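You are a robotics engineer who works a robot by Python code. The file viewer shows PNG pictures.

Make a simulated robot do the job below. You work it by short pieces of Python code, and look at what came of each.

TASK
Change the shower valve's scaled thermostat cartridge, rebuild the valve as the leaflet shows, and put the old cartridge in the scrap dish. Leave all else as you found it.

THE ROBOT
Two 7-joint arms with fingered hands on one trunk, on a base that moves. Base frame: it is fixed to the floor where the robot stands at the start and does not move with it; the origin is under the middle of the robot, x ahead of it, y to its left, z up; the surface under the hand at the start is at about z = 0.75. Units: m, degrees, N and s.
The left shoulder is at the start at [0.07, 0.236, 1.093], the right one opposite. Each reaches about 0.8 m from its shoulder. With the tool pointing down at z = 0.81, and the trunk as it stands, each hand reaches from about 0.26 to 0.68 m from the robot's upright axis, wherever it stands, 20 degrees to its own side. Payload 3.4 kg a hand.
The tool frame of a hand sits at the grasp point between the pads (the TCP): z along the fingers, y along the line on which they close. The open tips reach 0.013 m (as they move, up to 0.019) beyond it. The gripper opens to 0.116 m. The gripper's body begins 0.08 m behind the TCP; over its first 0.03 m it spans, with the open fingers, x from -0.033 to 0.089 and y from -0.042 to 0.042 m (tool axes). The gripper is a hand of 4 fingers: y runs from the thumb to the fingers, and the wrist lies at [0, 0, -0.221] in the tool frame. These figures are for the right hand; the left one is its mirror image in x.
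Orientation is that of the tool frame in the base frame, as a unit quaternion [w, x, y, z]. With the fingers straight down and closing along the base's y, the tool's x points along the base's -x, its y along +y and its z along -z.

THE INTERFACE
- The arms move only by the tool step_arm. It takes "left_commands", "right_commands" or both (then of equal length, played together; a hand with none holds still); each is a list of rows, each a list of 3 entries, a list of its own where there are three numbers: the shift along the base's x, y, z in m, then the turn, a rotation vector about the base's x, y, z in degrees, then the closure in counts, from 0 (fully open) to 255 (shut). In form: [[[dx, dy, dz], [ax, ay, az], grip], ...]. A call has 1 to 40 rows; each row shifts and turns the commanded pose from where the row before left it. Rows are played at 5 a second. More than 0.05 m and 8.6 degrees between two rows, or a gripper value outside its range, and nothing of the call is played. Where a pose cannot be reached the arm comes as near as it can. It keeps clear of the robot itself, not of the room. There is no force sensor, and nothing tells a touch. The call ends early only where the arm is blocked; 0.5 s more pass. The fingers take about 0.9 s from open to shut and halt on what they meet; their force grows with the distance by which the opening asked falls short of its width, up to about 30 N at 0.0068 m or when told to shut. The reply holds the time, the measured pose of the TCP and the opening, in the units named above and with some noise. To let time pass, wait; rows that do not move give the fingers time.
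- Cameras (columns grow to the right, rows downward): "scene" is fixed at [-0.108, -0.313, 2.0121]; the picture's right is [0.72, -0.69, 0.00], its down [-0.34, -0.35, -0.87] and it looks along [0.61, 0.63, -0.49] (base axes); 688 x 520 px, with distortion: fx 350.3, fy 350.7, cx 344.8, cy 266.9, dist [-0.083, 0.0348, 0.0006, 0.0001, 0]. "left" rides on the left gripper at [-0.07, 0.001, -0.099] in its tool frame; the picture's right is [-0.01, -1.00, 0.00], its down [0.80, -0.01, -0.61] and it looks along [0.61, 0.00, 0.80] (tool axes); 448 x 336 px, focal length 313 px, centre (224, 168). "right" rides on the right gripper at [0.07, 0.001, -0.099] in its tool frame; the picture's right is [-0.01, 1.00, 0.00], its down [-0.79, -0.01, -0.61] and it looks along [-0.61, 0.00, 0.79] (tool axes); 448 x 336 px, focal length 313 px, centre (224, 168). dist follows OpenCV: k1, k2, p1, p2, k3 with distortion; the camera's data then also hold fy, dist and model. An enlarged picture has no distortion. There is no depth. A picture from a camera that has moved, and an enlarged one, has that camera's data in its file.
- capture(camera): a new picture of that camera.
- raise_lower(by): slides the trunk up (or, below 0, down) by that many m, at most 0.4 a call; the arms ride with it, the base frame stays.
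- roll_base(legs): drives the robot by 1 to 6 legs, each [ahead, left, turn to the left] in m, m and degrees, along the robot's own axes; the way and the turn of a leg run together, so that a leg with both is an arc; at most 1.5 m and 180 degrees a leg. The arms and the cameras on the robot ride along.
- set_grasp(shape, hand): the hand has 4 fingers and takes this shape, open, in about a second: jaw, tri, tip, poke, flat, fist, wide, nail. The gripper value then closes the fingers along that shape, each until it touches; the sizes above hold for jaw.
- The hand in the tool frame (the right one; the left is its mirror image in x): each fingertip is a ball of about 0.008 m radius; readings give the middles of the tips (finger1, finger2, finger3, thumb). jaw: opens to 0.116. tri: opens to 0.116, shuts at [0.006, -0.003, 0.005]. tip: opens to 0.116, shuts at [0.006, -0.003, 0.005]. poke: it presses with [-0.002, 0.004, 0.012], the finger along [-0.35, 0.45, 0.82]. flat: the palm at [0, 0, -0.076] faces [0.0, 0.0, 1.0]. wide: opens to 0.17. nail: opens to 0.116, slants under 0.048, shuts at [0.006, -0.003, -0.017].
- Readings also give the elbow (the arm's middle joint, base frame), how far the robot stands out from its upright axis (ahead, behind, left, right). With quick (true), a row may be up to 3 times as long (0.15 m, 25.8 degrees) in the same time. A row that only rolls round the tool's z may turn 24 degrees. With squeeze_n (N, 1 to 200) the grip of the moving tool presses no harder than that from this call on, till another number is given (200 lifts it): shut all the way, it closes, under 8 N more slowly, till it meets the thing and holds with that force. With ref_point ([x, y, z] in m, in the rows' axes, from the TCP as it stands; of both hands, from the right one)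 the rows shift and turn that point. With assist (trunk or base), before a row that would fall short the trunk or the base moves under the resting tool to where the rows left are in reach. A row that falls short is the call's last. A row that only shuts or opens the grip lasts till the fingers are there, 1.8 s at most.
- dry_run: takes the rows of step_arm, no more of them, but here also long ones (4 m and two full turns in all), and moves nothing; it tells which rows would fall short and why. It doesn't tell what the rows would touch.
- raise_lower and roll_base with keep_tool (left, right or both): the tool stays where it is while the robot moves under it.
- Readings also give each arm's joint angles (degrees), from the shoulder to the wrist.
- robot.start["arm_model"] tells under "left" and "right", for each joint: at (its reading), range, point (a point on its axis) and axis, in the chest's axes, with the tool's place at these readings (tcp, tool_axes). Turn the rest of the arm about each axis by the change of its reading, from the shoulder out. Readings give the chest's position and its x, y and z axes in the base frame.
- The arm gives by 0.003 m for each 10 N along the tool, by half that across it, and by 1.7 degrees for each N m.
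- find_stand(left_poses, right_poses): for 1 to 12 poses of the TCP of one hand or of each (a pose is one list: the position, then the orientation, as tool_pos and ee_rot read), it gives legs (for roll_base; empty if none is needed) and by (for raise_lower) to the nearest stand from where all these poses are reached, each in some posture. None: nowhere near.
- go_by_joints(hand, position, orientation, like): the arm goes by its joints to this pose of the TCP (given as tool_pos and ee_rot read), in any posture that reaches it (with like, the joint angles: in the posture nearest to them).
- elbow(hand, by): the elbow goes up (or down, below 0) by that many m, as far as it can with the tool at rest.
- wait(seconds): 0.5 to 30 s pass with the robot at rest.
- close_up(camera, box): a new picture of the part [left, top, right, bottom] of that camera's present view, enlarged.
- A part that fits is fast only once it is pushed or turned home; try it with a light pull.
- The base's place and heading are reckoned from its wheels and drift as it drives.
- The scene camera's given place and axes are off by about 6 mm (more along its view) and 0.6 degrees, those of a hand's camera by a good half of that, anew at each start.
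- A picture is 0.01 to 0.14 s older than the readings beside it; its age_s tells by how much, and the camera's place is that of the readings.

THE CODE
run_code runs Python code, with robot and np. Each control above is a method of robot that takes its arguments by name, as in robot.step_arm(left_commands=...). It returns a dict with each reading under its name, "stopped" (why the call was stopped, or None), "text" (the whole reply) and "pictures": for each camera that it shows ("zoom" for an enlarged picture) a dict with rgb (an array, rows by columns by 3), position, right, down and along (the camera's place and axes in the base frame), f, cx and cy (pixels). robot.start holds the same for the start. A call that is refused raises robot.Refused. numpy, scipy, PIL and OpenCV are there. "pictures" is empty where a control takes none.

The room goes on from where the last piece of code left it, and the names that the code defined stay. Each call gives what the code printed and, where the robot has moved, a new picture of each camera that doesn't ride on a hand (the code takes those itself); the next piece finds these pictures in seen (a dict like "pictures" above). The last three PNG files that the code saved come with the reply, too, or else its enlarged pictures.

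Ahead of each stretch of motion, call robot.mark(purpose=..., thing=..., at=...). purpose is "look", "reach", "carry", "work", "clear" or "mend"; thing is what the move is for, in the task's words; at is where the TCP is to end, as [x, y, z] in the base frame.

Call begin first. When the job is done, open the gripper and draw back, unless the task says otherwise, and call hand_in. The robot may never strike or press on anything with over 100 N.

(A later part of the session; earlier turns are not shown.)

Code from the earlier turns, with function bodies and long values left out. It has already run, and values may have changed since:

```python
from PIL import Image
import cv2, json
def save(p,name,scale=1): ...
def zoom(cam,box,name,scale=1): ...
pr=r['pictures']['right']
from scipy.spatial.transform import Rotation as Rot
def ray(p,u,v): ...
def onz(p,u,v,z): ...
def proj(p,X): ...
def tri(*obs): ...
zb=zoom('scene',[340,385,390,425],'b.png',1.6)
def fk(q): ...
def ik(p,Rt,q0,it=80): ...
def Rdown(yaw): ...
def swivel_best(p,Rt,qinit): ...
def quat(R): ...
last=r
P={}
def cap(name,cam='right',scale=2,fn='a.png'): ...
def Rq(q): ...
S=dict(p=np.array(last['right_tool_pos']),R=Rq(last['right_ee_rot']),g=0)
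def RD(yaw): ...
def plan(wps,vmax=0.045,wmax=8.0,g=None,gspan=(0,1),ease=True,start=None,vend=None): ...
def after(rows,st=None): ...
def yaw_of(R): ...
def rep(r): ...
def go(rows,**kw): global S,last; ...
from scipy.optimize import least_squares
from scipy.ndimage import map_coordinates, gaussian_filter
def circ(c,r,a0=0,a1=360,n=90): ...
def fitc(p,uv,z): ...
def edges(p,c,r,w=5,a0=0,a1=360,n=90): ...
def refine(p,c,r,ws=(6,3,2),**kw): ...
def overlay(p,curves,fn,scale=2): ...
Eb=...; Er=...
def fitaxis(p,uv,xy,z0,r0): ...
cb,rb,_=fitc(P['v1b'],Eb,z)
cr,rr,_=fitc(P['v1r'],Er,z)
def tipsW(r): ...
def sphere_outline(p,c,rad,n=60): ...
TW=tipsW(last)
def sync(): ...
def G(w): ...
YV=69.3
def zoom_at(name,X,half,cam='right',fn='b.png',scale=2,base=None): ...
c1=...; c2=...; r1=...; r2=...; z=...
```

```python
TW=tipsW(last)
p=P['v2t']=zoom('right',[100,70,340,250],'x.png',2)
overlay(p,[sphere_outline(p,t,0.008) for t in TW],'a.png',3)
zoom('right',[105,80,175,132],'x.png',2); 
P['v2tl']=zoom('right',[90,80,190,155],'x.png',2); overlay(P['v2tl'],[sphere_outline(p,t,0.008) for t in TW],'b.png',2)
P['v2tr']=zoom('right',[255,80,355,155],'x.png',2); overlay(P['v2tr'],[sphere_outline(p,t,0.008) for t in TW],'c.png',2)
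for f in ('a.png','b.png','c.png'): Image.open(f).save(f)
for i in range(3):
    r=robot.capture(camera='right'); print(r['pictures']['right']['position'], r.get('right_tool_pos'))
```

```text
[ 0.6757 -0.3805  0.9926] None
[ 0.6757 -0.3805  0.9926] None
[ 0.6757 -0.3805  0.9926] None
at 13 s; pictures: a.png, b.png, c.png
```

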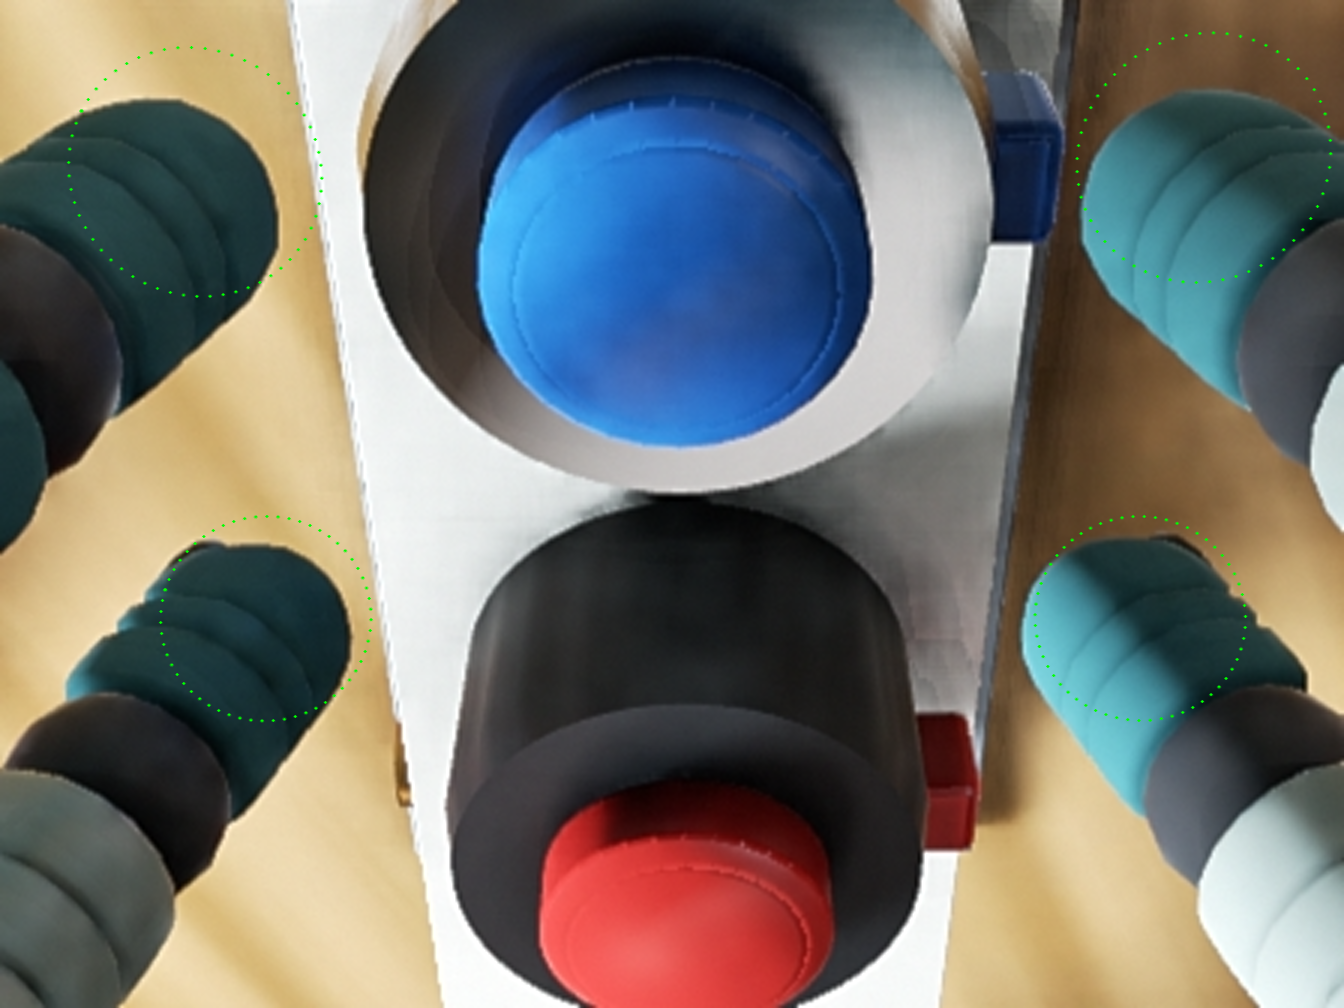

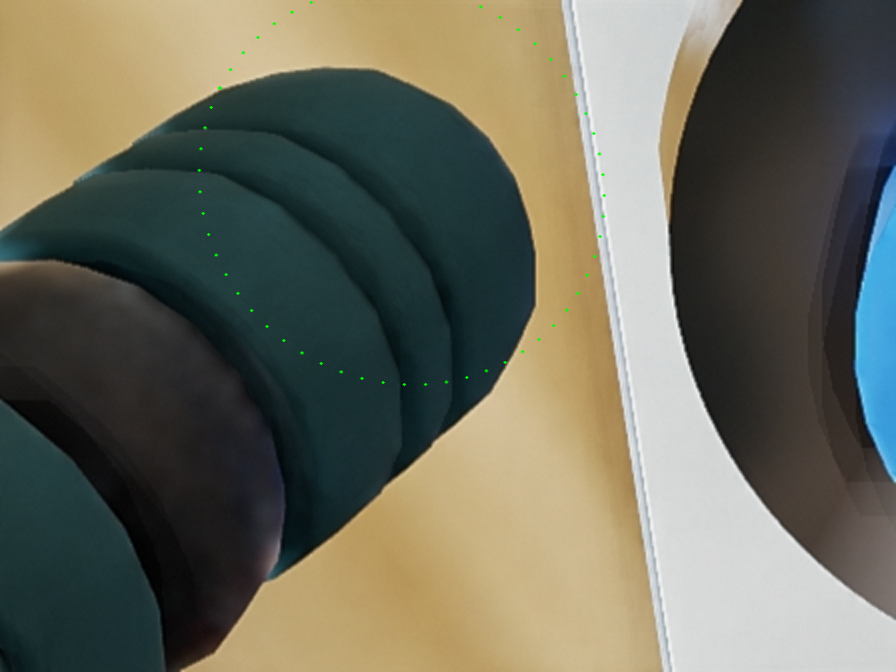

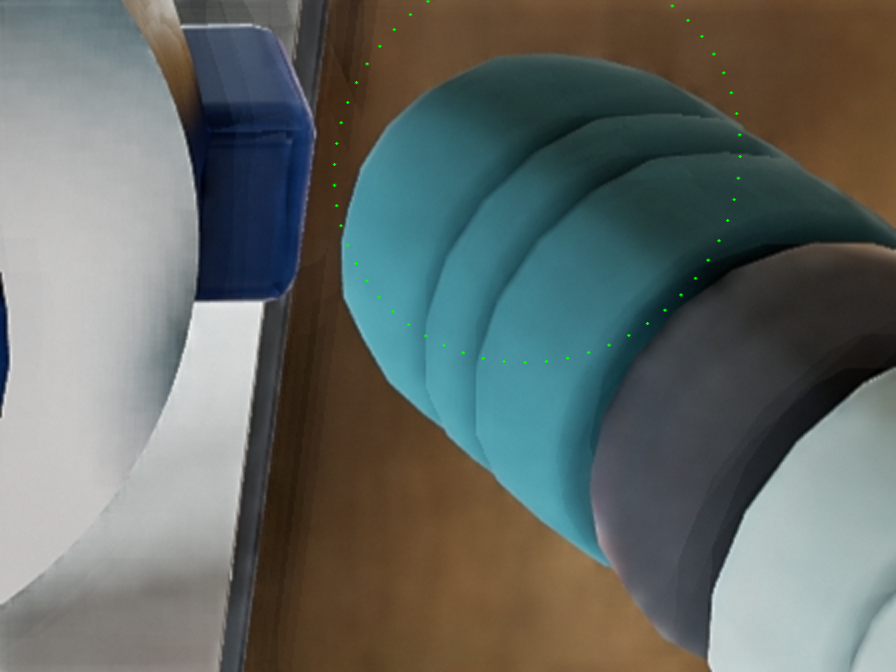

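```python
sync()
go(plan([([0.7025,-0.3155,0.879],RD(YV)),([0.7025,-0.3155,0.870],RD(YV))],vmax=0.008,g=G(0.027),gspan=(0,0.5)))
cap('v3',fn='a.png')
z=zoom_at('v3b',[0.7027,-0.3155,0.86],110,fn='b.png')
c2,r2,s2,E2=refine(z,np.array([0.7027,-0.3155,0.857]),0.0268,ws=(10,5,2),a0=200,a1=300); print(c2,r2,s2,len(E2))
overlay(z,[circ([0.7027,-0.3155,0.857],0.0268)]+[sphere_outline(z,t,0.008) for t in tipsW(last)],'b.png')
```

```text
t 14.6 stopped None pos [ 0.7044 -0.315   0.873 ] cmd [ 0.7025 -0.3155  0.87  ] err mm [1.9 0.5 3. ] yaw 69.4 rot err [-0.09 -0.07  0.08] w 0.0267 
  q [83.7, 135.6, -89.8, 79.8, -84.9, 86.6, 16.2] elbow [0.405, -0.2669, 1.1108] chest [0.119, 0.0974, 1.0899] 
  tips [[0.0187, 0.0208, 0.0036], [-0.0191, 0.02, 0.0039], [-0.0196, -0.0206, 0.0042], [0.0198, -0.0189, 0.0038]]
[ 0.7025 -0.3167  0.857 ] 0.02680801043923361 2.1524572869035388e-05 74
at 15 s; pictures: scene, a.png, b.png
```

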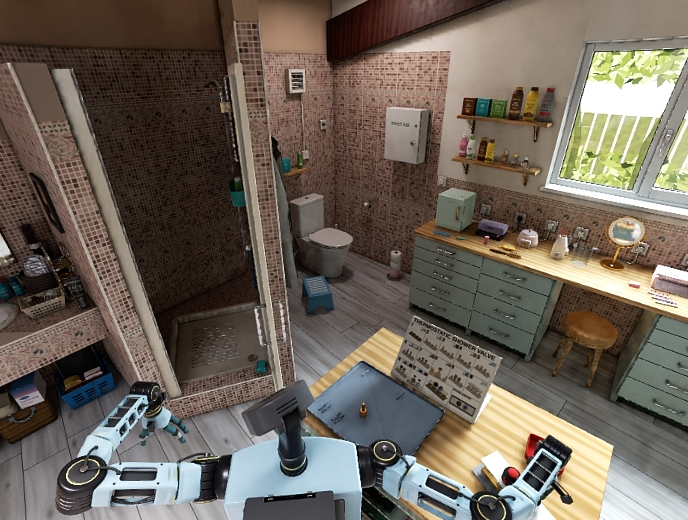

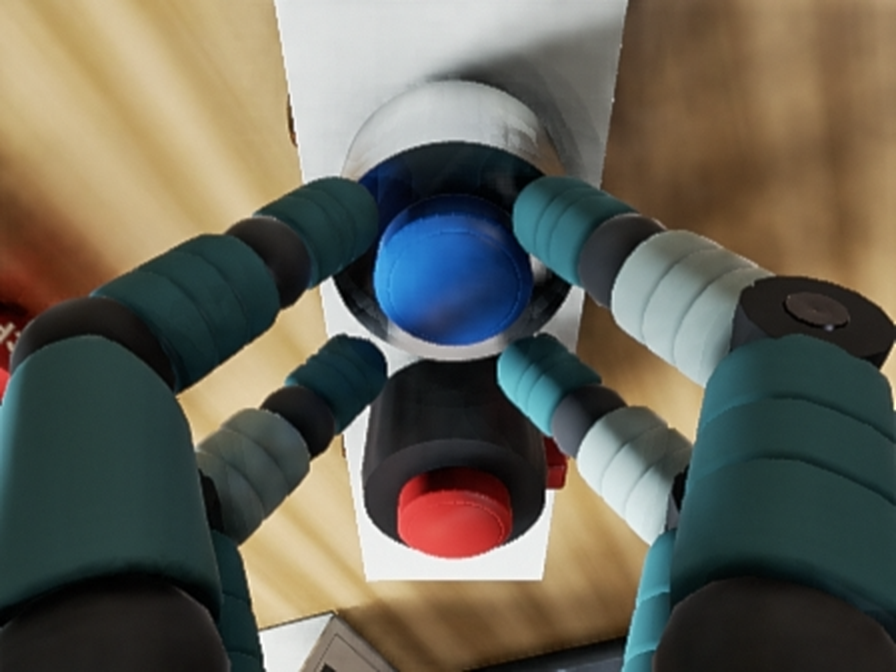

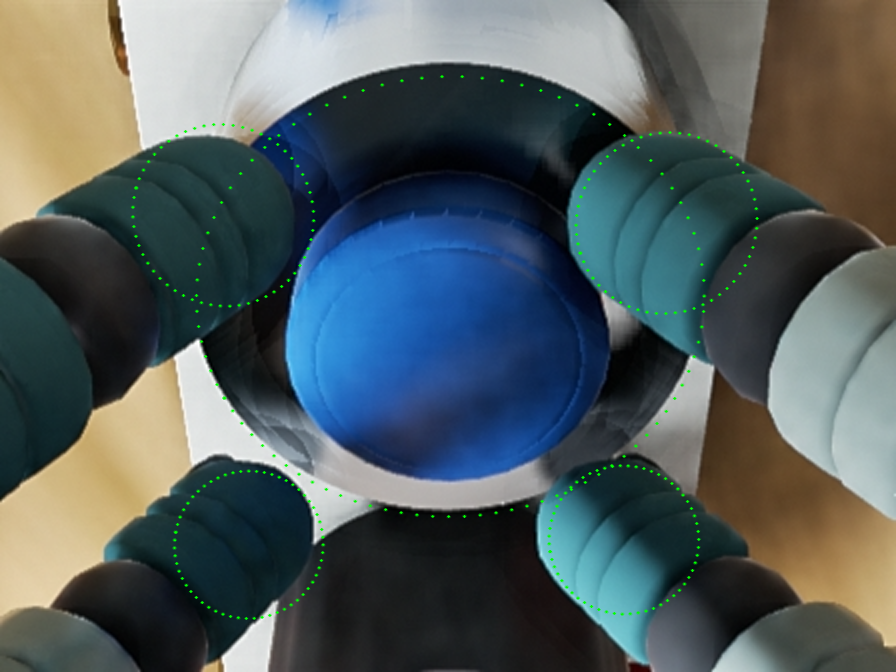

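```python
EX=np.array([np.cos(np.radians(YV)),np.sin(np.radians(YV)),0]); EY=np.array([-EX[1],EX[0],0]); EZ=np.array([0,0,1.])
def nudge(d,n=2,g=None,rot=(0,0,0),**kw):
    g=S['g'] if g is None else g
    return go([[list(map(float,np.array(d)/n)),list(map(float,np.array(rot)/n)),float(g)] for i in range(n)],**kw)
sync()
nudge(-0.0027*EX+0.0016*EY-0.002*EZ,2)
cap('v4',fn='a.png')
z=zoom_at('v4b',[0.7027,-0.3155,0.86],110,fn='b.png')
c2,r2,s2,E2=refine(z,np.array([0.7025,-0.3165,0.857]),0.0268,ws=(10,5,2),a0=200,a1=300); print(c2,r2,s2,len(E2))
overlay(z,[circ([0.7025,-0.3165,0.857],0.0268)]+[sphere_outline(z,t,0.008) for t in tipsW(last)],'b.png')
```

```text
t 15.6 stopped None pos [ 0.7034 -0.3159  0.8741] cmd [ 0.7019 -0.317   0.871 ] err mm [1.5 1.1 3.1] yaw 69.5 rot err [-0.25 -0.04  0.18] w 0.0261 
  q [83.7, 135.9, -89.9, 80.1, -84.8, 86.5, 16.1] elbow [0.4042, -0.2655, 1.1097] chest [0.1188, 0.0984, 1.0897] 
  tips [[0.0189, 0.0207, 0.0038], [-0.019, 0.0211, 0.0042], [-0.0196, -0.0206, 0.0042], [0.0196, -0.0207, 0.0058]]
[ 0.7031 -0.3162  0.857 ] 0.026835741106937715 2.5007167336606072e-05 73
at 16 s; pictures: scene, a.png, b.png
```

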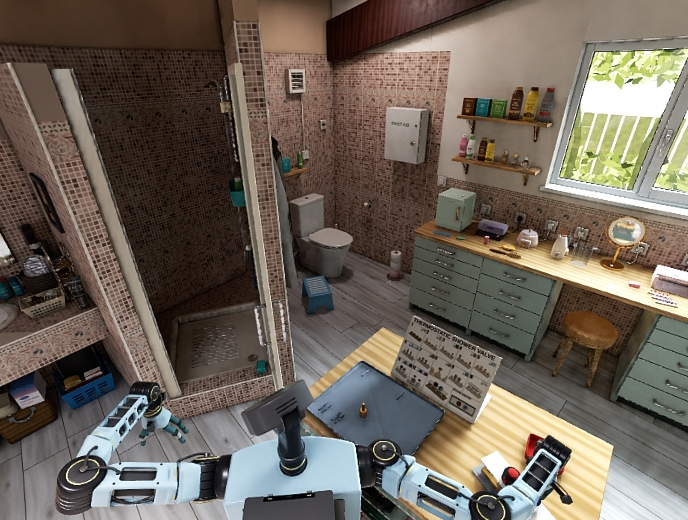

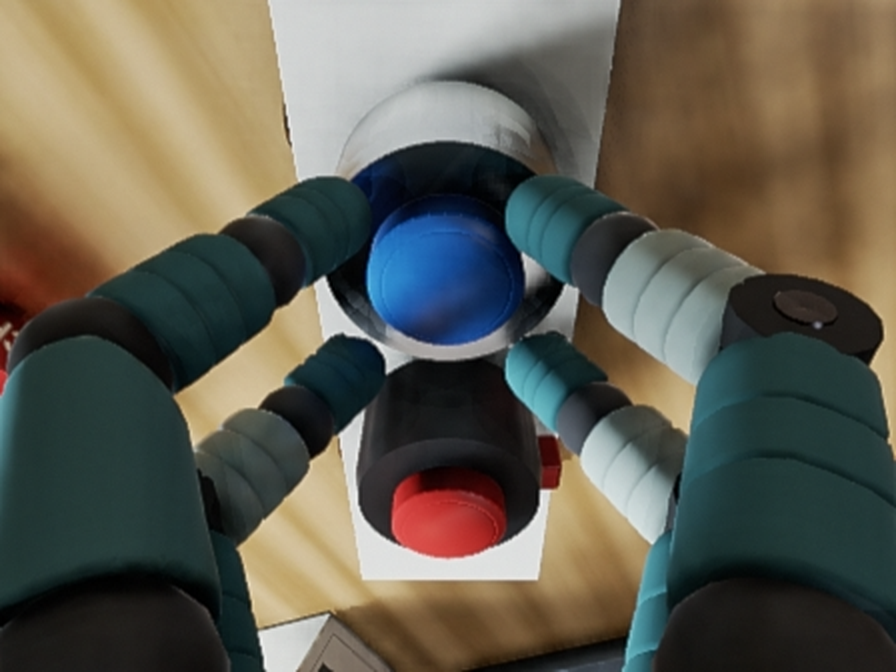

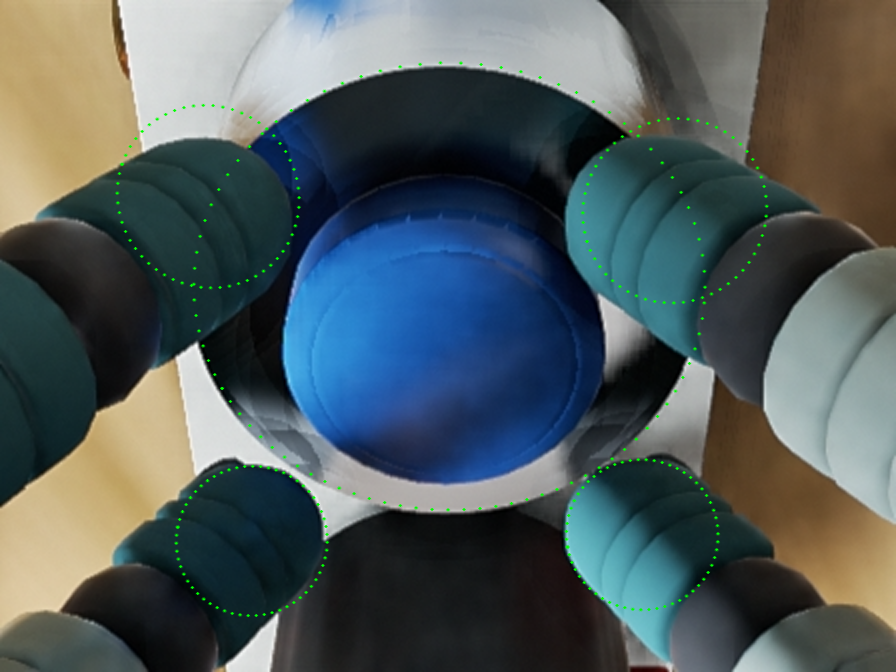

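```python
sync()
rows=[[[0,0,0.002],[0,0,0],S['g']],[[0,0,0],[0,0,0],255]]
go(rows,squeeze_n=15)
cap('v5',fn='a.png')
z=zoom_at('v5b',[0.7027,-0.3155,0.86],110,fn='b.png')
c2,r2,s2,E2=refine(z,np.array([0.7025,-0.3165,0.857]),0.0268,ws=(10,5,2),a0=215,a1=285); print(c2,r2,s2,len(E2))
print(last['text'])
```

```text
t 16.7 stopped None pos [ 0.7013 -0.3154  0.8746] cmd [ 0.7034 -0.3159  0.8761] err mm [-2.1  0.5 -1.5] yaw 69.5 rot err [0.   0.   0.18] w 0.0146 
  q [83.5, 135.9, -89.7, 80.0, -84.7, 86.8, 16.0] elbow [0.4029, -0.2618, 1.1098] chest [0.1188, 0.0983, 1.0897] 
  tips [[0.0191, 0.0166, 0.0056], [-0.019, 0.0175, 0.0048], [-0.0188, -0.0148, 0.0046], [0.0181, -0.0172, 0.0048]]
[ 0.7021 -0.3175  0.857 ] 0.02632946205891244 1.9343950292161382e-05 88
clock: 16.7
left_tool_pos: [-0.0483, 0.6418, 0.9286]
left_ee_rot: [0.0, -0.434, 0.901, -0.001]
left_gripper_width: 0.116
left_shape: jaw
left_fingertips: [[-0.0189, 0.0653, 0.0048], [0.0186, 0.066, 0.0045], [0.0194, -0.0655, 0.0052], [-0.0193, -0.0662, 0.0044]]
left_joint angles: [36.5, 118.7, -40.0, 117.9, -69.6, 79.7, -82.0]
left_elbow: [-0.2488, 0.4155, 1.1963]
right_tool_pos: [0.7013, -0.3154, 0.8746]
right_ee_rot: [0.0, -0.57, 0.822, 0.0]
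right_gripper_width: 0.0146
right_shape: jaw
right_fingertips: [[0.0191, 0.0166, 0.0056], [-0.019, 0.0175, 0.0048], [-0.0188, -0.0148, 0.0046], [0.0181, -0.0172, 0.0048]]
right_joint angles: [83.5, 135.9, -89.7, 80.0, -84.7, 86.8, 16.0]
right_elbow: [0.4029, -0.2618, 1.1098]
right joints allow a turn about the tool's z of: [150.0, -180.0]
trunk travel left (down, up): [-0.6, 0.34]
robot x, y, heading: [0.1207, 0.0993, 51.5]
stands out: [0.416, 0.263, 0.554, 0.774]
chest position: [0.1188, 0.0983, 1.0897]
chest axes: [[0.6235, 0.7818, -0.0003], [-0.7818, 0.6235, -0.0015], [-0.001, 0.0011, 1.0]]
at 17 s; pictures: scene, a.png, b.png
```

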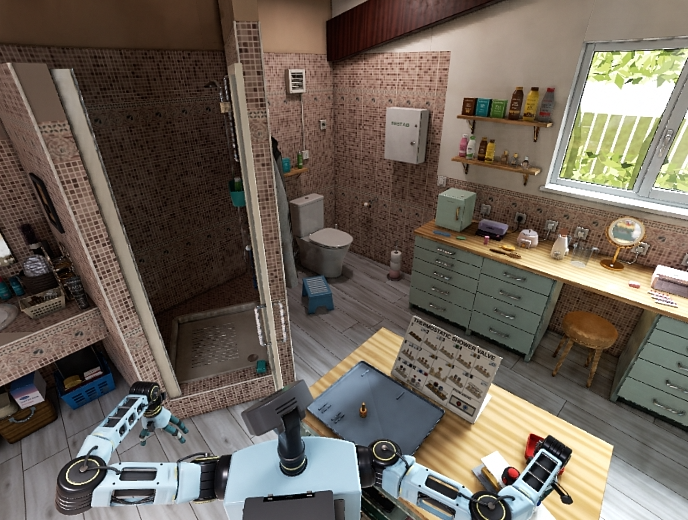

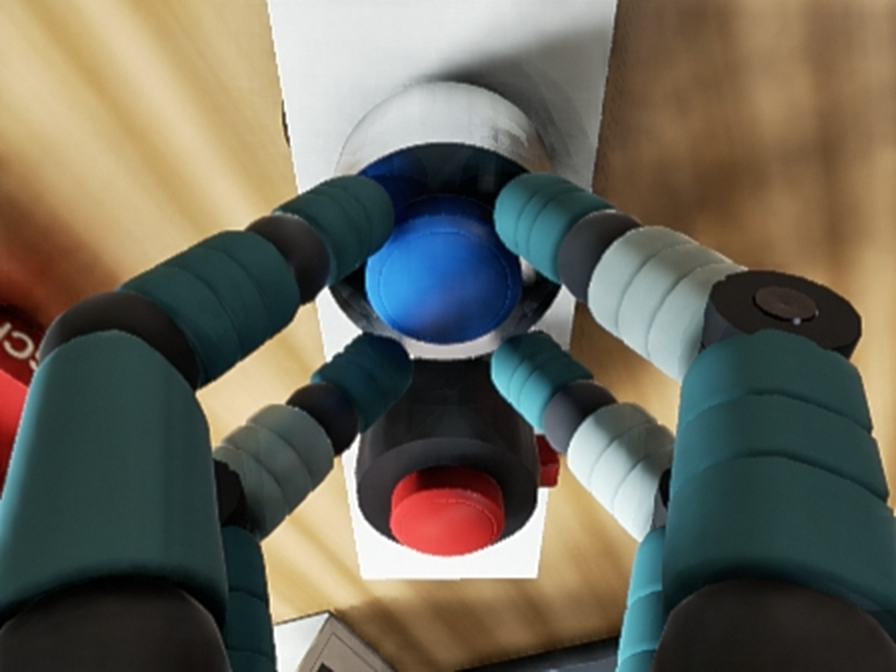

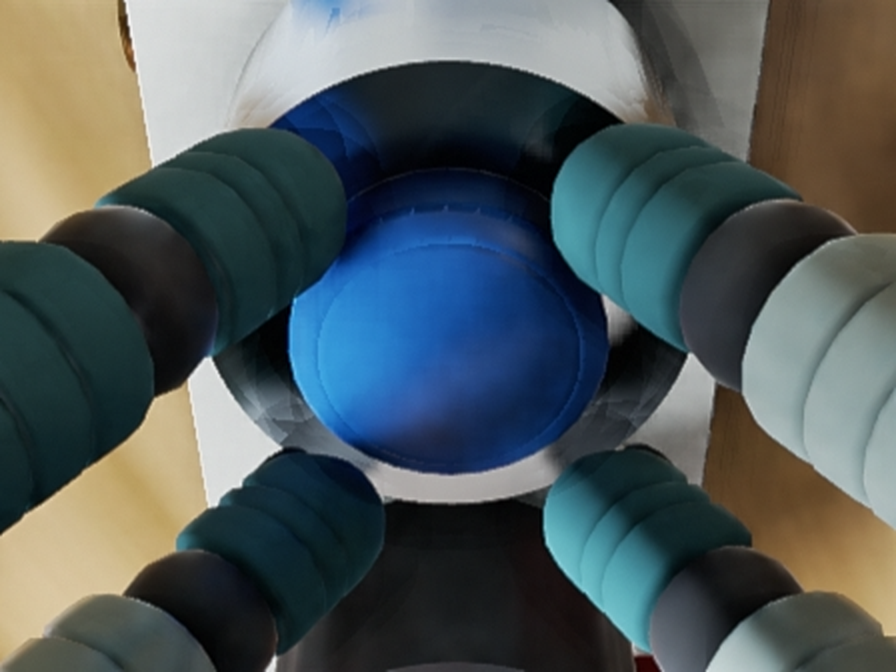

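```python
REC={'blue':dict(p=np.array(last['right_tool_pos']),R=Rq(last['right_ee_rot']))}
sync()
robot.mark(purpose='work',thing='blue cap',at=[0.7013,-0.3154,0.90])
go([[[0,0,d],[0,0,0],255] for d in (0.002,0.003,0.003,0.004,0.005,0.006,0.006)])
cap('v6',fn='a.png')
z=zoom_at('v6b',[0.7027,-0.3155,0.875],110,fn='b.png')
```

```text
t 18.7 stopped None pos [ 0.702  -0.3177  0.8998] cmd [ 0.7013 -0.3154  0.9036] err mm [ 0.7 -2.3 -3.8] yaw 69.4 rot err [ 0.16 -0.03  0.08] w 0.0092 
  q [83.2, 136.3, -85.5, 79.9, -85.0, 90.7, 15.8] elbow [0.4017, -0.2663, 1.1121] chest [0.1204, 0.0969, 1.0935] 
  tips [[0.0189, 0.0075, 0.0028], [-0.0192, 0.0068, 0.002], [-0.0188, -0.0043, 0.0033], [0.0191, -0.0089, 0.0025]]
at 19 s; pictures: scene, a.png, b.png
```

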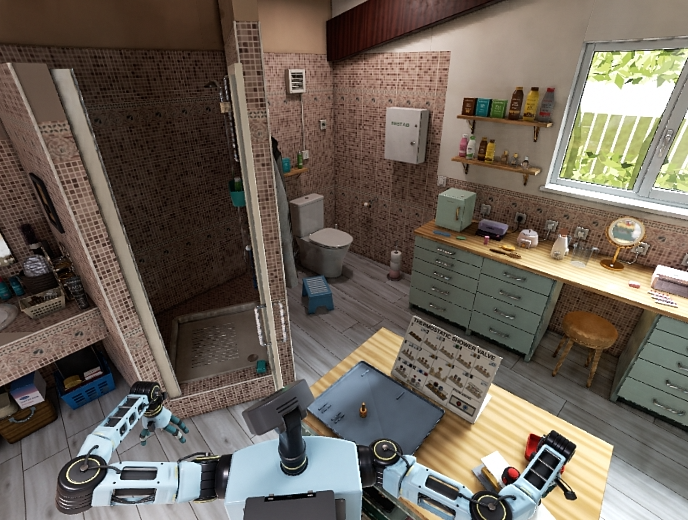

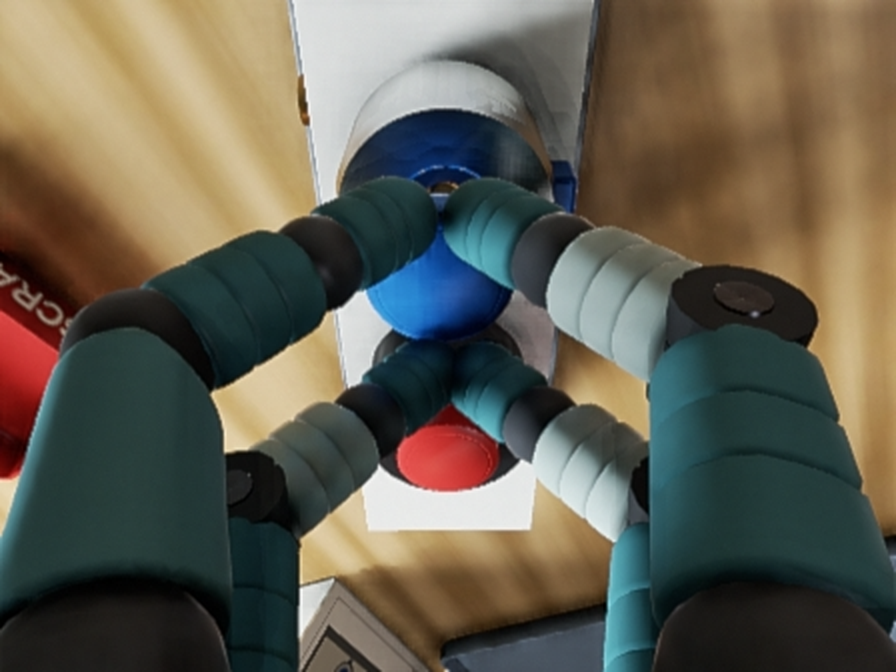

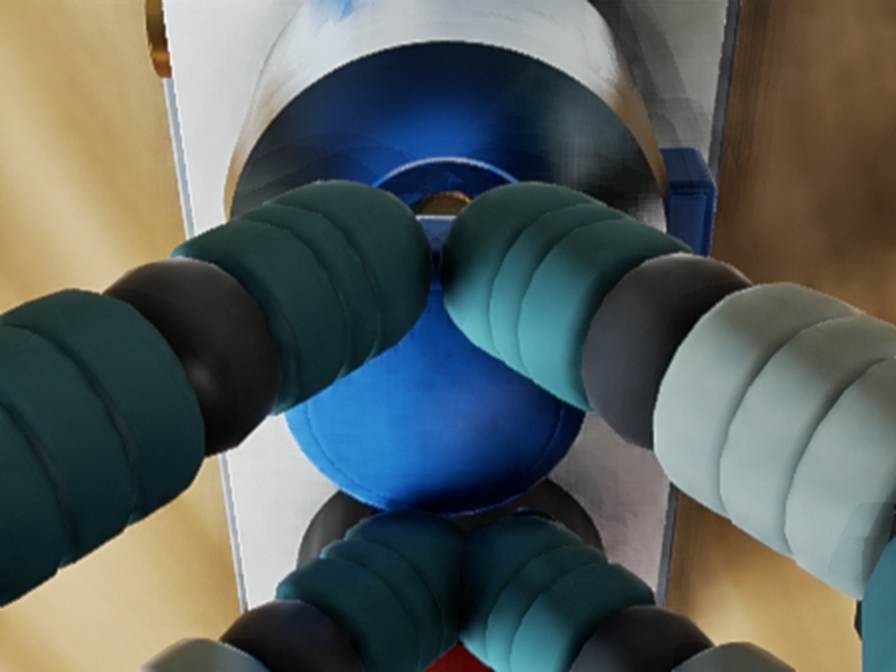

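```python
z=P['v6c']=zoom('right',[180,75,260,135],'a.png',2)
z=P['v6d']=zoom('right',[170,110,270,185],'b.png',2)
zoom('scene',[500,440,600,515],'c.png',1.6)
for zz in (0.865,0.875,0.88,0.885,0.89):
    print(zz,fitc(P['v6b'],np.array([(287,415),(300,452),(345,492),(430,513),(520,497),(570,455),(585,415)])/2,zz))
print(fitc(P['v5b'],np.array([(289,335),(310,410),(380,462),(450,472),(560,435),(606,335)])/2,0.8655))
```

```text
0.865 (array([ 0.7091, -0.3032,  0.865 ]), np.float64(0.01930673877727843), np.float64(0.0003088982883911858))
0.875 (array([ 0.7067, -0.3091,  0.875 ]), np.float64(0.017874488126124168), np.float64(0.00028598298509819876))
0.88 (array([ 0.7055, -0.3121,  0.88  ]), np.float64(0.017158362800594303), np.float64(0.00027452533345149067))
0.885 (array([ 0.7043, -0.315 ,  0.885 ]), np.float64(0.016442237475015494), np.float64(0.00026306768180493886))
0.89 (array([ 0.7031, -0.318 ,  0.89  ]), np.float64(0.01572611214942959), np.float64(0.0002516100301585529))
(array([ 0.7023, -0.3177,  0.8655]), np.float64(0.01595022388905083), np.float64(0.0001463357807502173))
at 19 s; pictures: a.png, b.png, c.png
```

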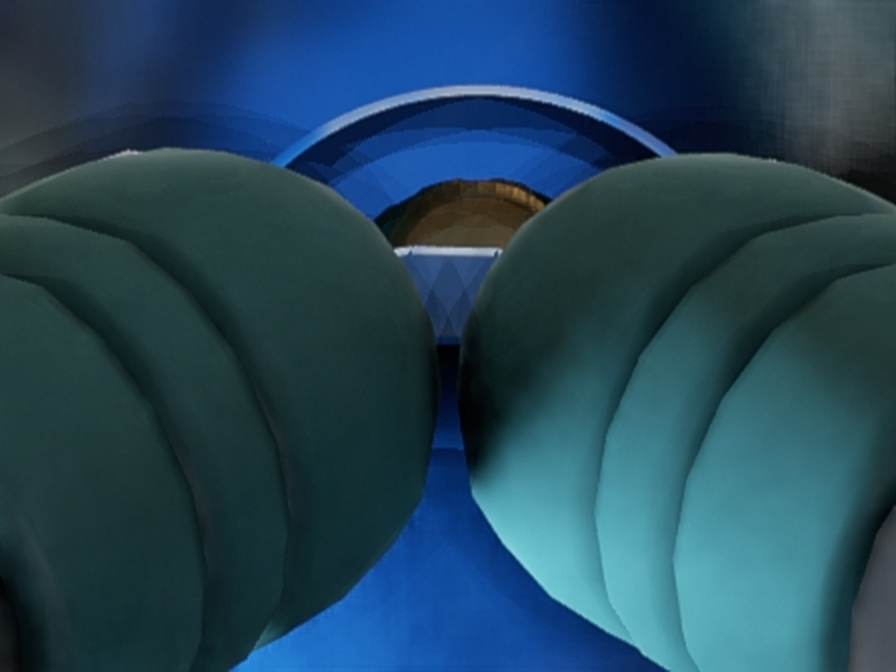

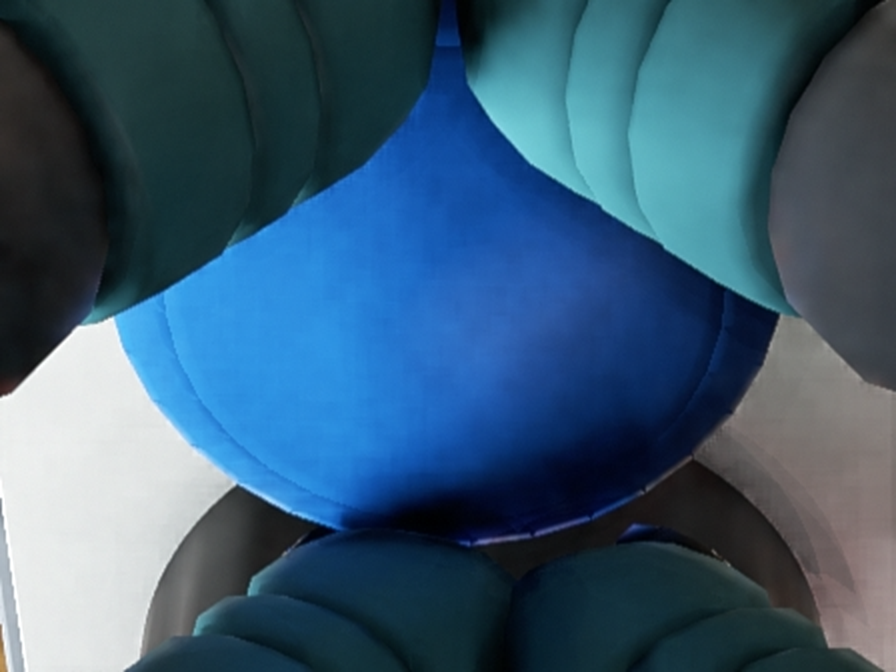

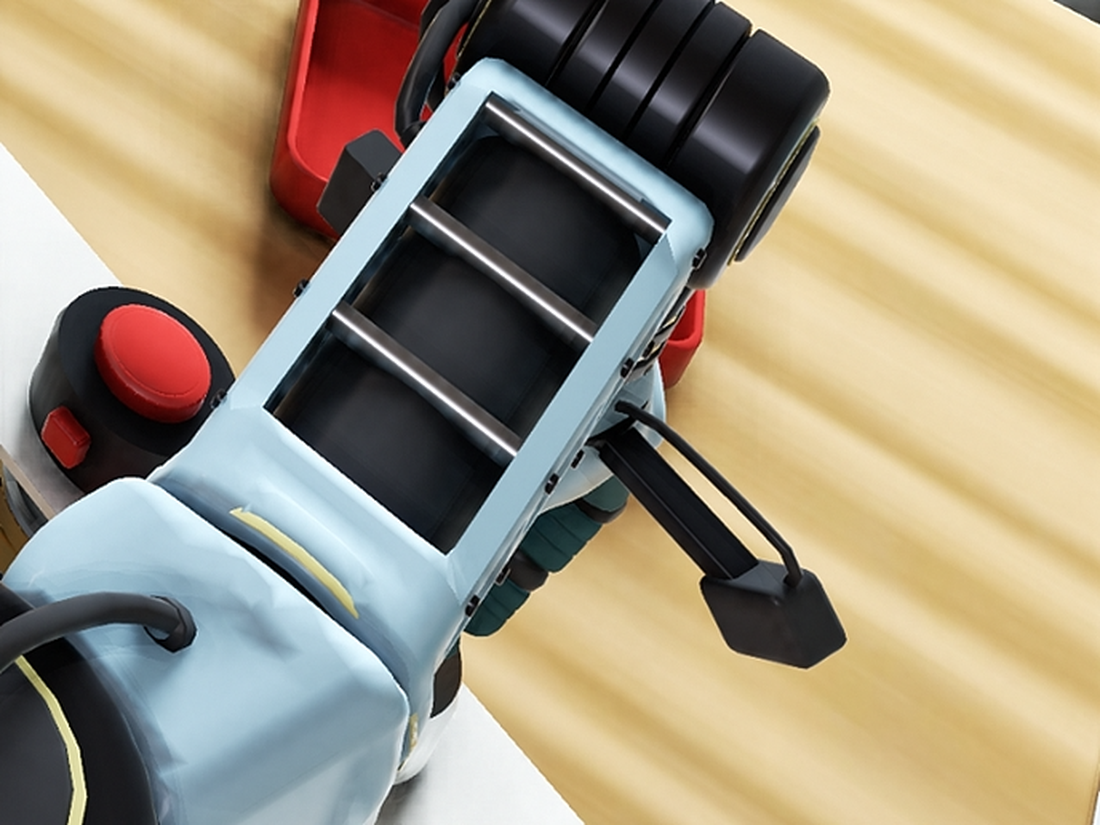

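```python
def onplane(p,u,v,c,n):
    o,d=ray(p,u,v); return o+d*((c-o)@n)/(d@n)
def fitpose(obs,x0,fixtilt=False):
    # obs: list of (pic,uv,radius,height along axis)
    def res(x):
        n=np.array([0,0,1.]) if fixtilt else Rot.from_rotvec([x[3],x[4],0]).apply([0,0,1.]); out=[]
        for p,uv,r,h in obs:
            c=x[:3]+h*n
            out+= [1000*(np.linalg.norm(onplane(p,u,v,c,n)-c)-r) for u,v in uv]
        return np.array(out+[1e-3*x[3],1e-3*x[4]])
    s=least_squares(res,np.r_[x0,0,0]); return s.x[:3],np.degrees(s.x[3:]),np.round(s.fun[:-2],2)
inner=np.array([(162,295),(170,340),(205,410),(260,465),(660,440),(700,390),(722,330),(724,290),(448,45)])/2
outer=np.array([(114,315),(130,365),(195,448),(240,485),(330,527),(470,545),(590,520),(690,460),(745,400),(778,318)])/2
c,t,res=fitpose([(P['v6d'],inner,0.0131,0),(P['v6d'],outer,0.0160,-0.0021)],[0.704,-0.315,0.887]); print(c,t,res)
Rt=Rq(last['right_ee_rot']); print('tool',Rt.inv().apply(c-np.array(last['right_tool_pos'])), Rt.inv().apply([t[0],t[1],0]))
inner5=np.array([(450,244),(320,345),(580,345),(380,260),(530,268),(335,400),(565,405)])/2
outer5=np.array([(289,335),(310,410),(380,462),(450,472),(560,435),(606,335)])/2
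c,t,res=fitpose([(P['v5b'],inner5,0.0131,0),(P['v5b'],outer5,0.0160,-0.0021)],[0.704,-0.315,0.867]); print(c,t,res)
print('tool',REC['blue']['R'].inv().apply(c-REC['blue']['p']))
print('knob now',refine(P['v6b'],np.array([0.7025,-0.3165,0.857]),0.0268,ws=(10,5,2),a0=180,a1=320)[:3])
```

```text
[ 0.7037 -0.3169  0.89  ] [1.0153 0.658 ] [-0.02 -0.01  0.01  0.02 -0.07  0.03  0.03 -0.07  0.01 -0.06  0.08 -0.04
  0.04 -0.   -0.03 -0.01 -0.01  0.1  -0.01]
tool [-0.0014 -0.0013  0.0098] [-0.9734 -0.7185  0.0023]
[ 0.7024 -0.3169  0.8665] [-0.5678 -1.1482] [-0.02 -0.11  0.01  0.11 -0.13 -0.51  0.04  0.19  0.31  0.14 -0.21  0.14
 -0.07]
tool [ 0.001  -0.0015  0.0081]
knob now (array([ 0.7027, -0.3157,  0.857 ]), np.float64(0.02689092370557407), np.float64(2.290205676961954e-05))
at 19 s; pictures: none, as the robot has not moved
```

```python
save(P['t1r'],'a.png',2); save(P['t1p'],'b.png',2)
for zz in (0.758,0.765):
    print(zz,[onz(P['s1z'],u/2,v/2,zz) for u,v in [(736,337),(571,521),(650,255),(483,449),(378,8),(216,232),(107,143)]])
```

```text
0.758 [array([0.4946, 0.4653, 0.758 ]), array([0.5474, 0.4692, 0.758 ]), array([0.4956, 0.4456, 0.758 ]), array([0.5488, 0.4491, 0.758 ]), array([0.4999, 0.3907, 0.758 ]), array([0.553 , 0.3939, 0.758 ]), array([0.5545, 0.3735, 0.758 ])]
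0.765 [array([0.4918, 0.4647, 0.765 ]), array([0.5434, 0.4685, 0.765 ]), array([0.4927, 0.4454, 0.765 ]), array([0.5448, 0.4488, 0.765 ]), array([0.4969, 0.3917, 0.765 ]), array([0.5489, 0.3948, 0.765 ]), array([0.5503, 0.3749, 0.765 ])]
at 19 s; pictures: a.png, b.png
```

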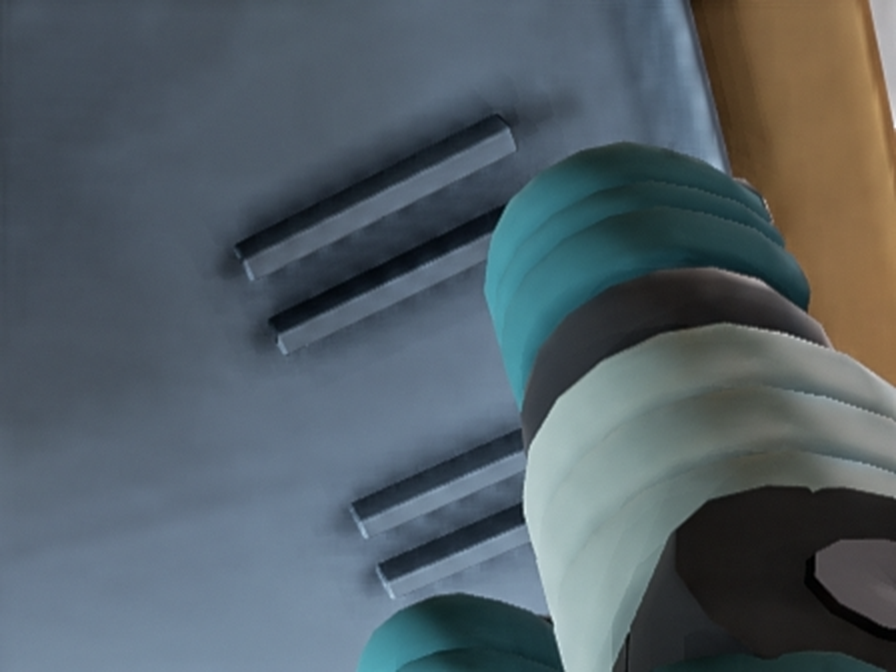

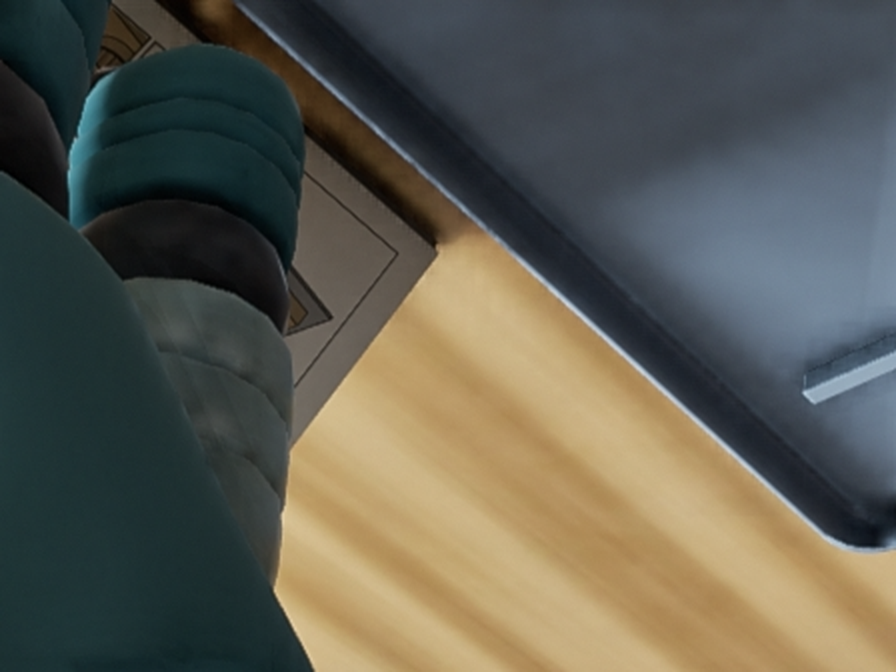

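```python
R0=Rq(robot.start['right_ee_rot']).as_matrix()
Cc=R0.T@np.array([pr['right'],pr['down'],pr['along']]).T
DEL=np.array([0.0018,0.0012,-0.0038])
def toolR(p): return np.array([p['right'],p['down'],p['along']]).T@Cc.T
def F(p):
    if isinstance(p,str): p=P[p]
    q=dict(p); q['position']=np.array(p['position'])+toolR(p)@DEL; return q
for a,b in [((571,521),(388,588)),((483,449),(362,527)),((216,232),(283,344)),((107,143),(248,270))]:
    print(tri((F('s1z'),a[0]/2,a[1]/2),(F('t1r'),b[0]/2,b[1]/2)))
print('rail foot',fitaxis(F('t1r'),np.array([(233,249)])/2,onz(F('t1r'),243/2,261/2,0.762),0.755,0.0001))
for zz in (0.755,0.762,0.77):
    print(zz,'plate rails',[onz(F('t1'),u/2,v/2,zz) for u,v in [(172,270),(238,232),(368,461),(424,436)]])
print('cart top',tri((F('t1z'),671/2,528/2),(zb,517/1.6,377/1.6)))
```

```text
(array([0.5448, 0.4683, 0.7621]), [0.00042743524764002225, 0.0004274352476399624])
(array([0.5461, 0.4481, 0.7624]), [0.00044327219486768317, 0.00044327219486759806])
(array([0.5496, 0.3933, 0.7635]), [0.0004011242574825655, 0.00040112425748260337])
(array([0.5512, 0.3731, 0.7636]), [0.00018975922541982577, 0.00018975922541992346])
rail foot (array([0.7553, 0.0006]), array([0.]))
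0.755 plate rails [array([0.828 , 0.2737, 0.755 ]), array([0.7755, 0.2719, 0.755 ]), array([0.8138, 0.4773, 0.755 ]), array([0.7615, 0.4731, 0.755 ])]
0.762 plate rails [array([0.8229, 0.2716, 0.762 ]), array([0.7714, 0.2698, 0.762 ]), array([0.809 , 0.4708, 0.762 ]), array([0.7578, 0.4667, 0.762 ])]
0.77 plate rails [array([0.817 , 0.2692, 0.77  ]), array([0.7669, 0.2674, 0.77  ]), array([0.8034, 0.4635, 0.77  ]), array([0.7535, 0.4595, 0.77  ])]
cart top (array([0.607 , 0.3142, 0.8492]), [0.007246833725761672, 0.007246833725761801])
at 19 s; pictures: none, as the robot has not moved
```

```python
sync()
YT=93.8
A=np.array([0.5195,0.4565]); B=np.array([0.5245,0.3815])
robot.mark(purpose='carry',thing='blue cap',at=[A[0],A[1],0.783])
rows=plan([([0.69,-0.25,0.92],RD(70)),([0.665,0.02,0.92],RD(78)),([0.56,0.32,0.895],RD(90)),([A[0],A[1]-0.004,0.84],RD(YT)),([A[0],A[1],0.805],RD(YT))],vmax=0.036)
d=robot.dry_run(right_commands=rows); print(len(rows),d['text'])
if 'every row' in d['text']:
    go(rows)
    cap('a1',fn='a.png')
    zoom_at('a1z',[A[0],A[1],0.775],90,fn='b.png')
    zoom_at('a1s',[A[0]+0.012,A[1]+0.01,0.785],20,cam='scene',fn='c.png',scale=1.4)
```

```text
26 every row is in reach
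right fingertips at the last pose, as now bent (base frame): [[0.513, 0.437, 0.802], [0.511, 0.475, 0.803], [0.522, 0.476, 0.802], [0.53, 0.438, 0.803]]
t 25.2 stopped None pos [0.5197 0.4578 0.8049] cmd [0.5195 0.4565 0.805 ] err mm [ 0.2  1.3 -0.1] yaw 93.5 rot err [ 0.07  0.25 -0.31] w 0.0093 
  q [76.0, 23.1, -81.4, 77.6, -103.0, 89.8, 101.5] elbow [0.5725, 0.1529, 1.0349] chest [0.1208, 0.1011, 1.0912] 
  tips [[0.019, 0.007, 0.0034], [-0.0192, 0.0068, 0.002], [-0.0188, -0.0043, 0.0033], [0.0198, -0.0082, 0.0]]
at 25 s; pictures: scene, a.png, b.png, c.png
```

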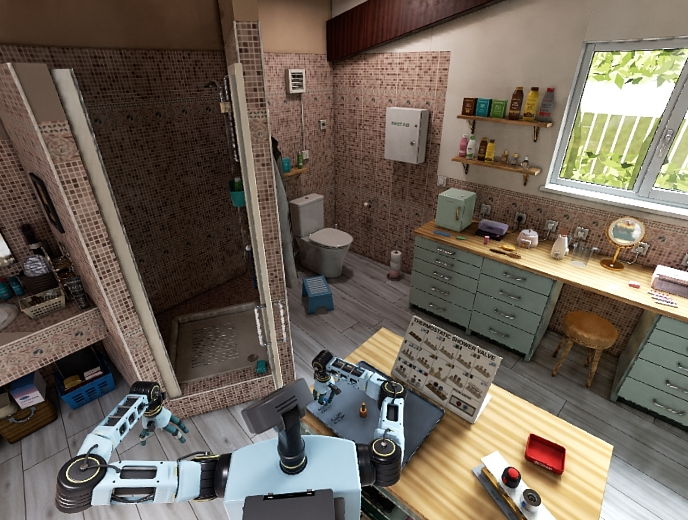

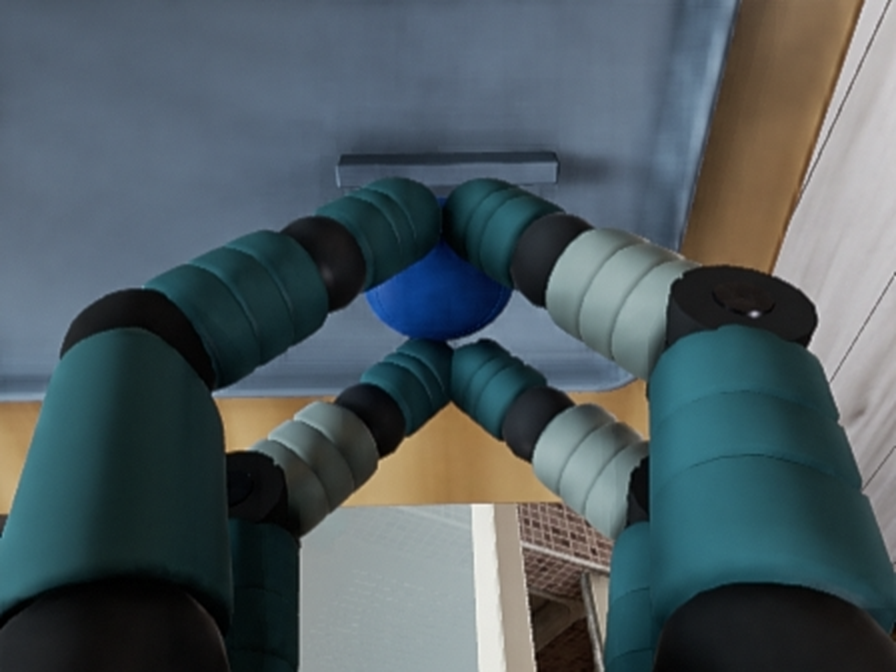

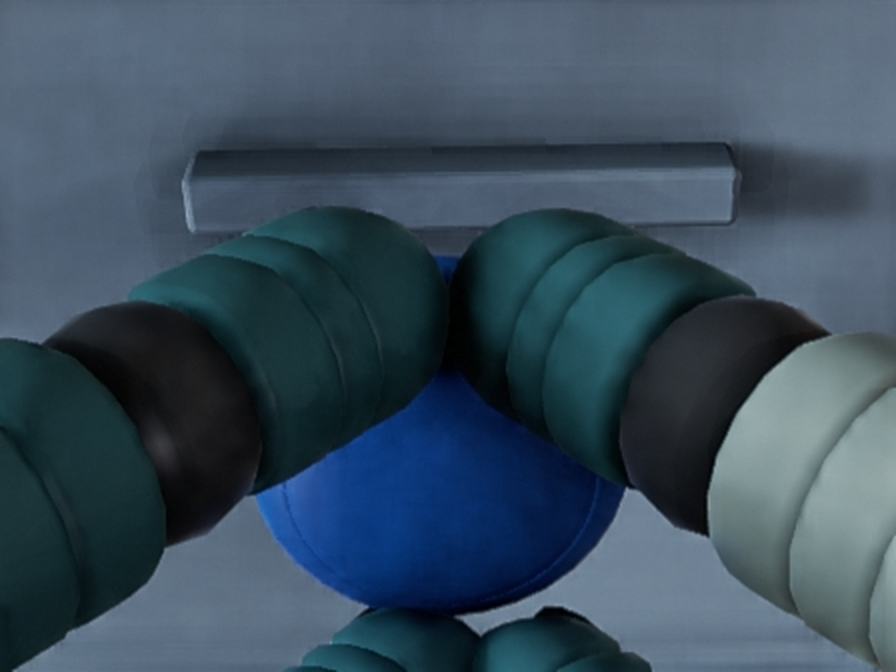

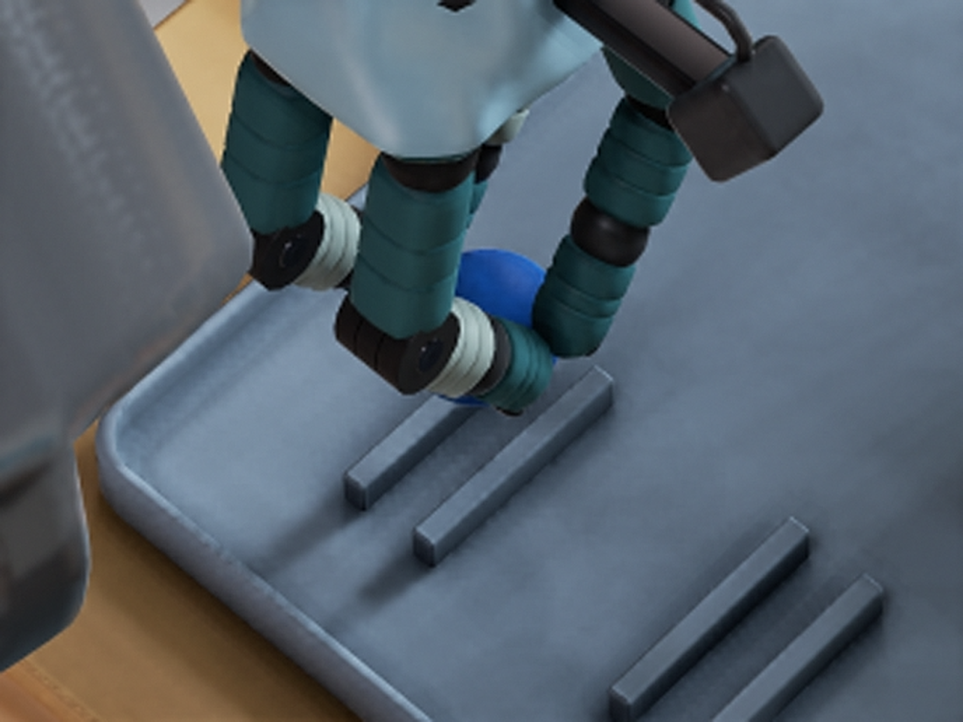

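```python
c=[onz(F('a1z'),u/2,v/2,0.763) for u,v in [(183,180),(738,172),(735,222),(190,231)]]; print(c, np.mean(c,0), np.linalg.norm(c[0]-c[1]))
ET=np.array([np.cos(np.radians(YT)),np.sin(np.radians(YT)),0])
mid=np.mean(c,0)+0.0101*ET; print('mid',mid)
assert np.linalg.norm(mid[:2]-A)<0.004
A=mid[:2]
sync()
go(plan([([A[0],A[1],0.783],RD(YT))],vmax=0.008))
cap('a2',fn='a.png')
zoom_at('a2z',[A[0],A[1],0.775],90,fn='b.png')
zoom_at('a2s',[A[0]+0.012,A[1]+0.01,0.775],20,cam='scene',fn='c.png',scale=1.4)
c=[onz(F('a2z'),u/2,v/2,0.763) for u,v in [(183,180)]]
```

```text
[array([0.545 , 0.4467, 0.763 ]), array([0.4909, 0.4433, 0.763 ]), array([0.4904, 0.4484, 0.763 ]), array([0.5446, 0.452 , 0.763 ])] [0.5177 0.4476 0.763 ] 0.054236617451985
mid [0.5171 0.4577 0.763 ]
t 26.4 stopped None pos [0.5175 0.4562 0.7876] cmd [0.5171 0.4577 0.783 ] err mm [ 0.4 -1.5  4.6] yaw 93.6 rot err [ 0.32  0.17 -0.24] w 0.0096 
  q [74.3, 23.0, -82.4, 77.3, -104.3, 87.7, 101.5] elbow [0.5675, 0.1533, 1.0254] chest [0.1181, 0.0985, 1.0928] 
  tips [[0.019, 0.007, 0.0034], [-0.0192, 0.0068, 0.002], [-0.0188, -0.0043, 0.0033], [0.0198, -0.0082, 0.0]]
at 26 s; pictures: scene, a.png, b.png, c.png
```

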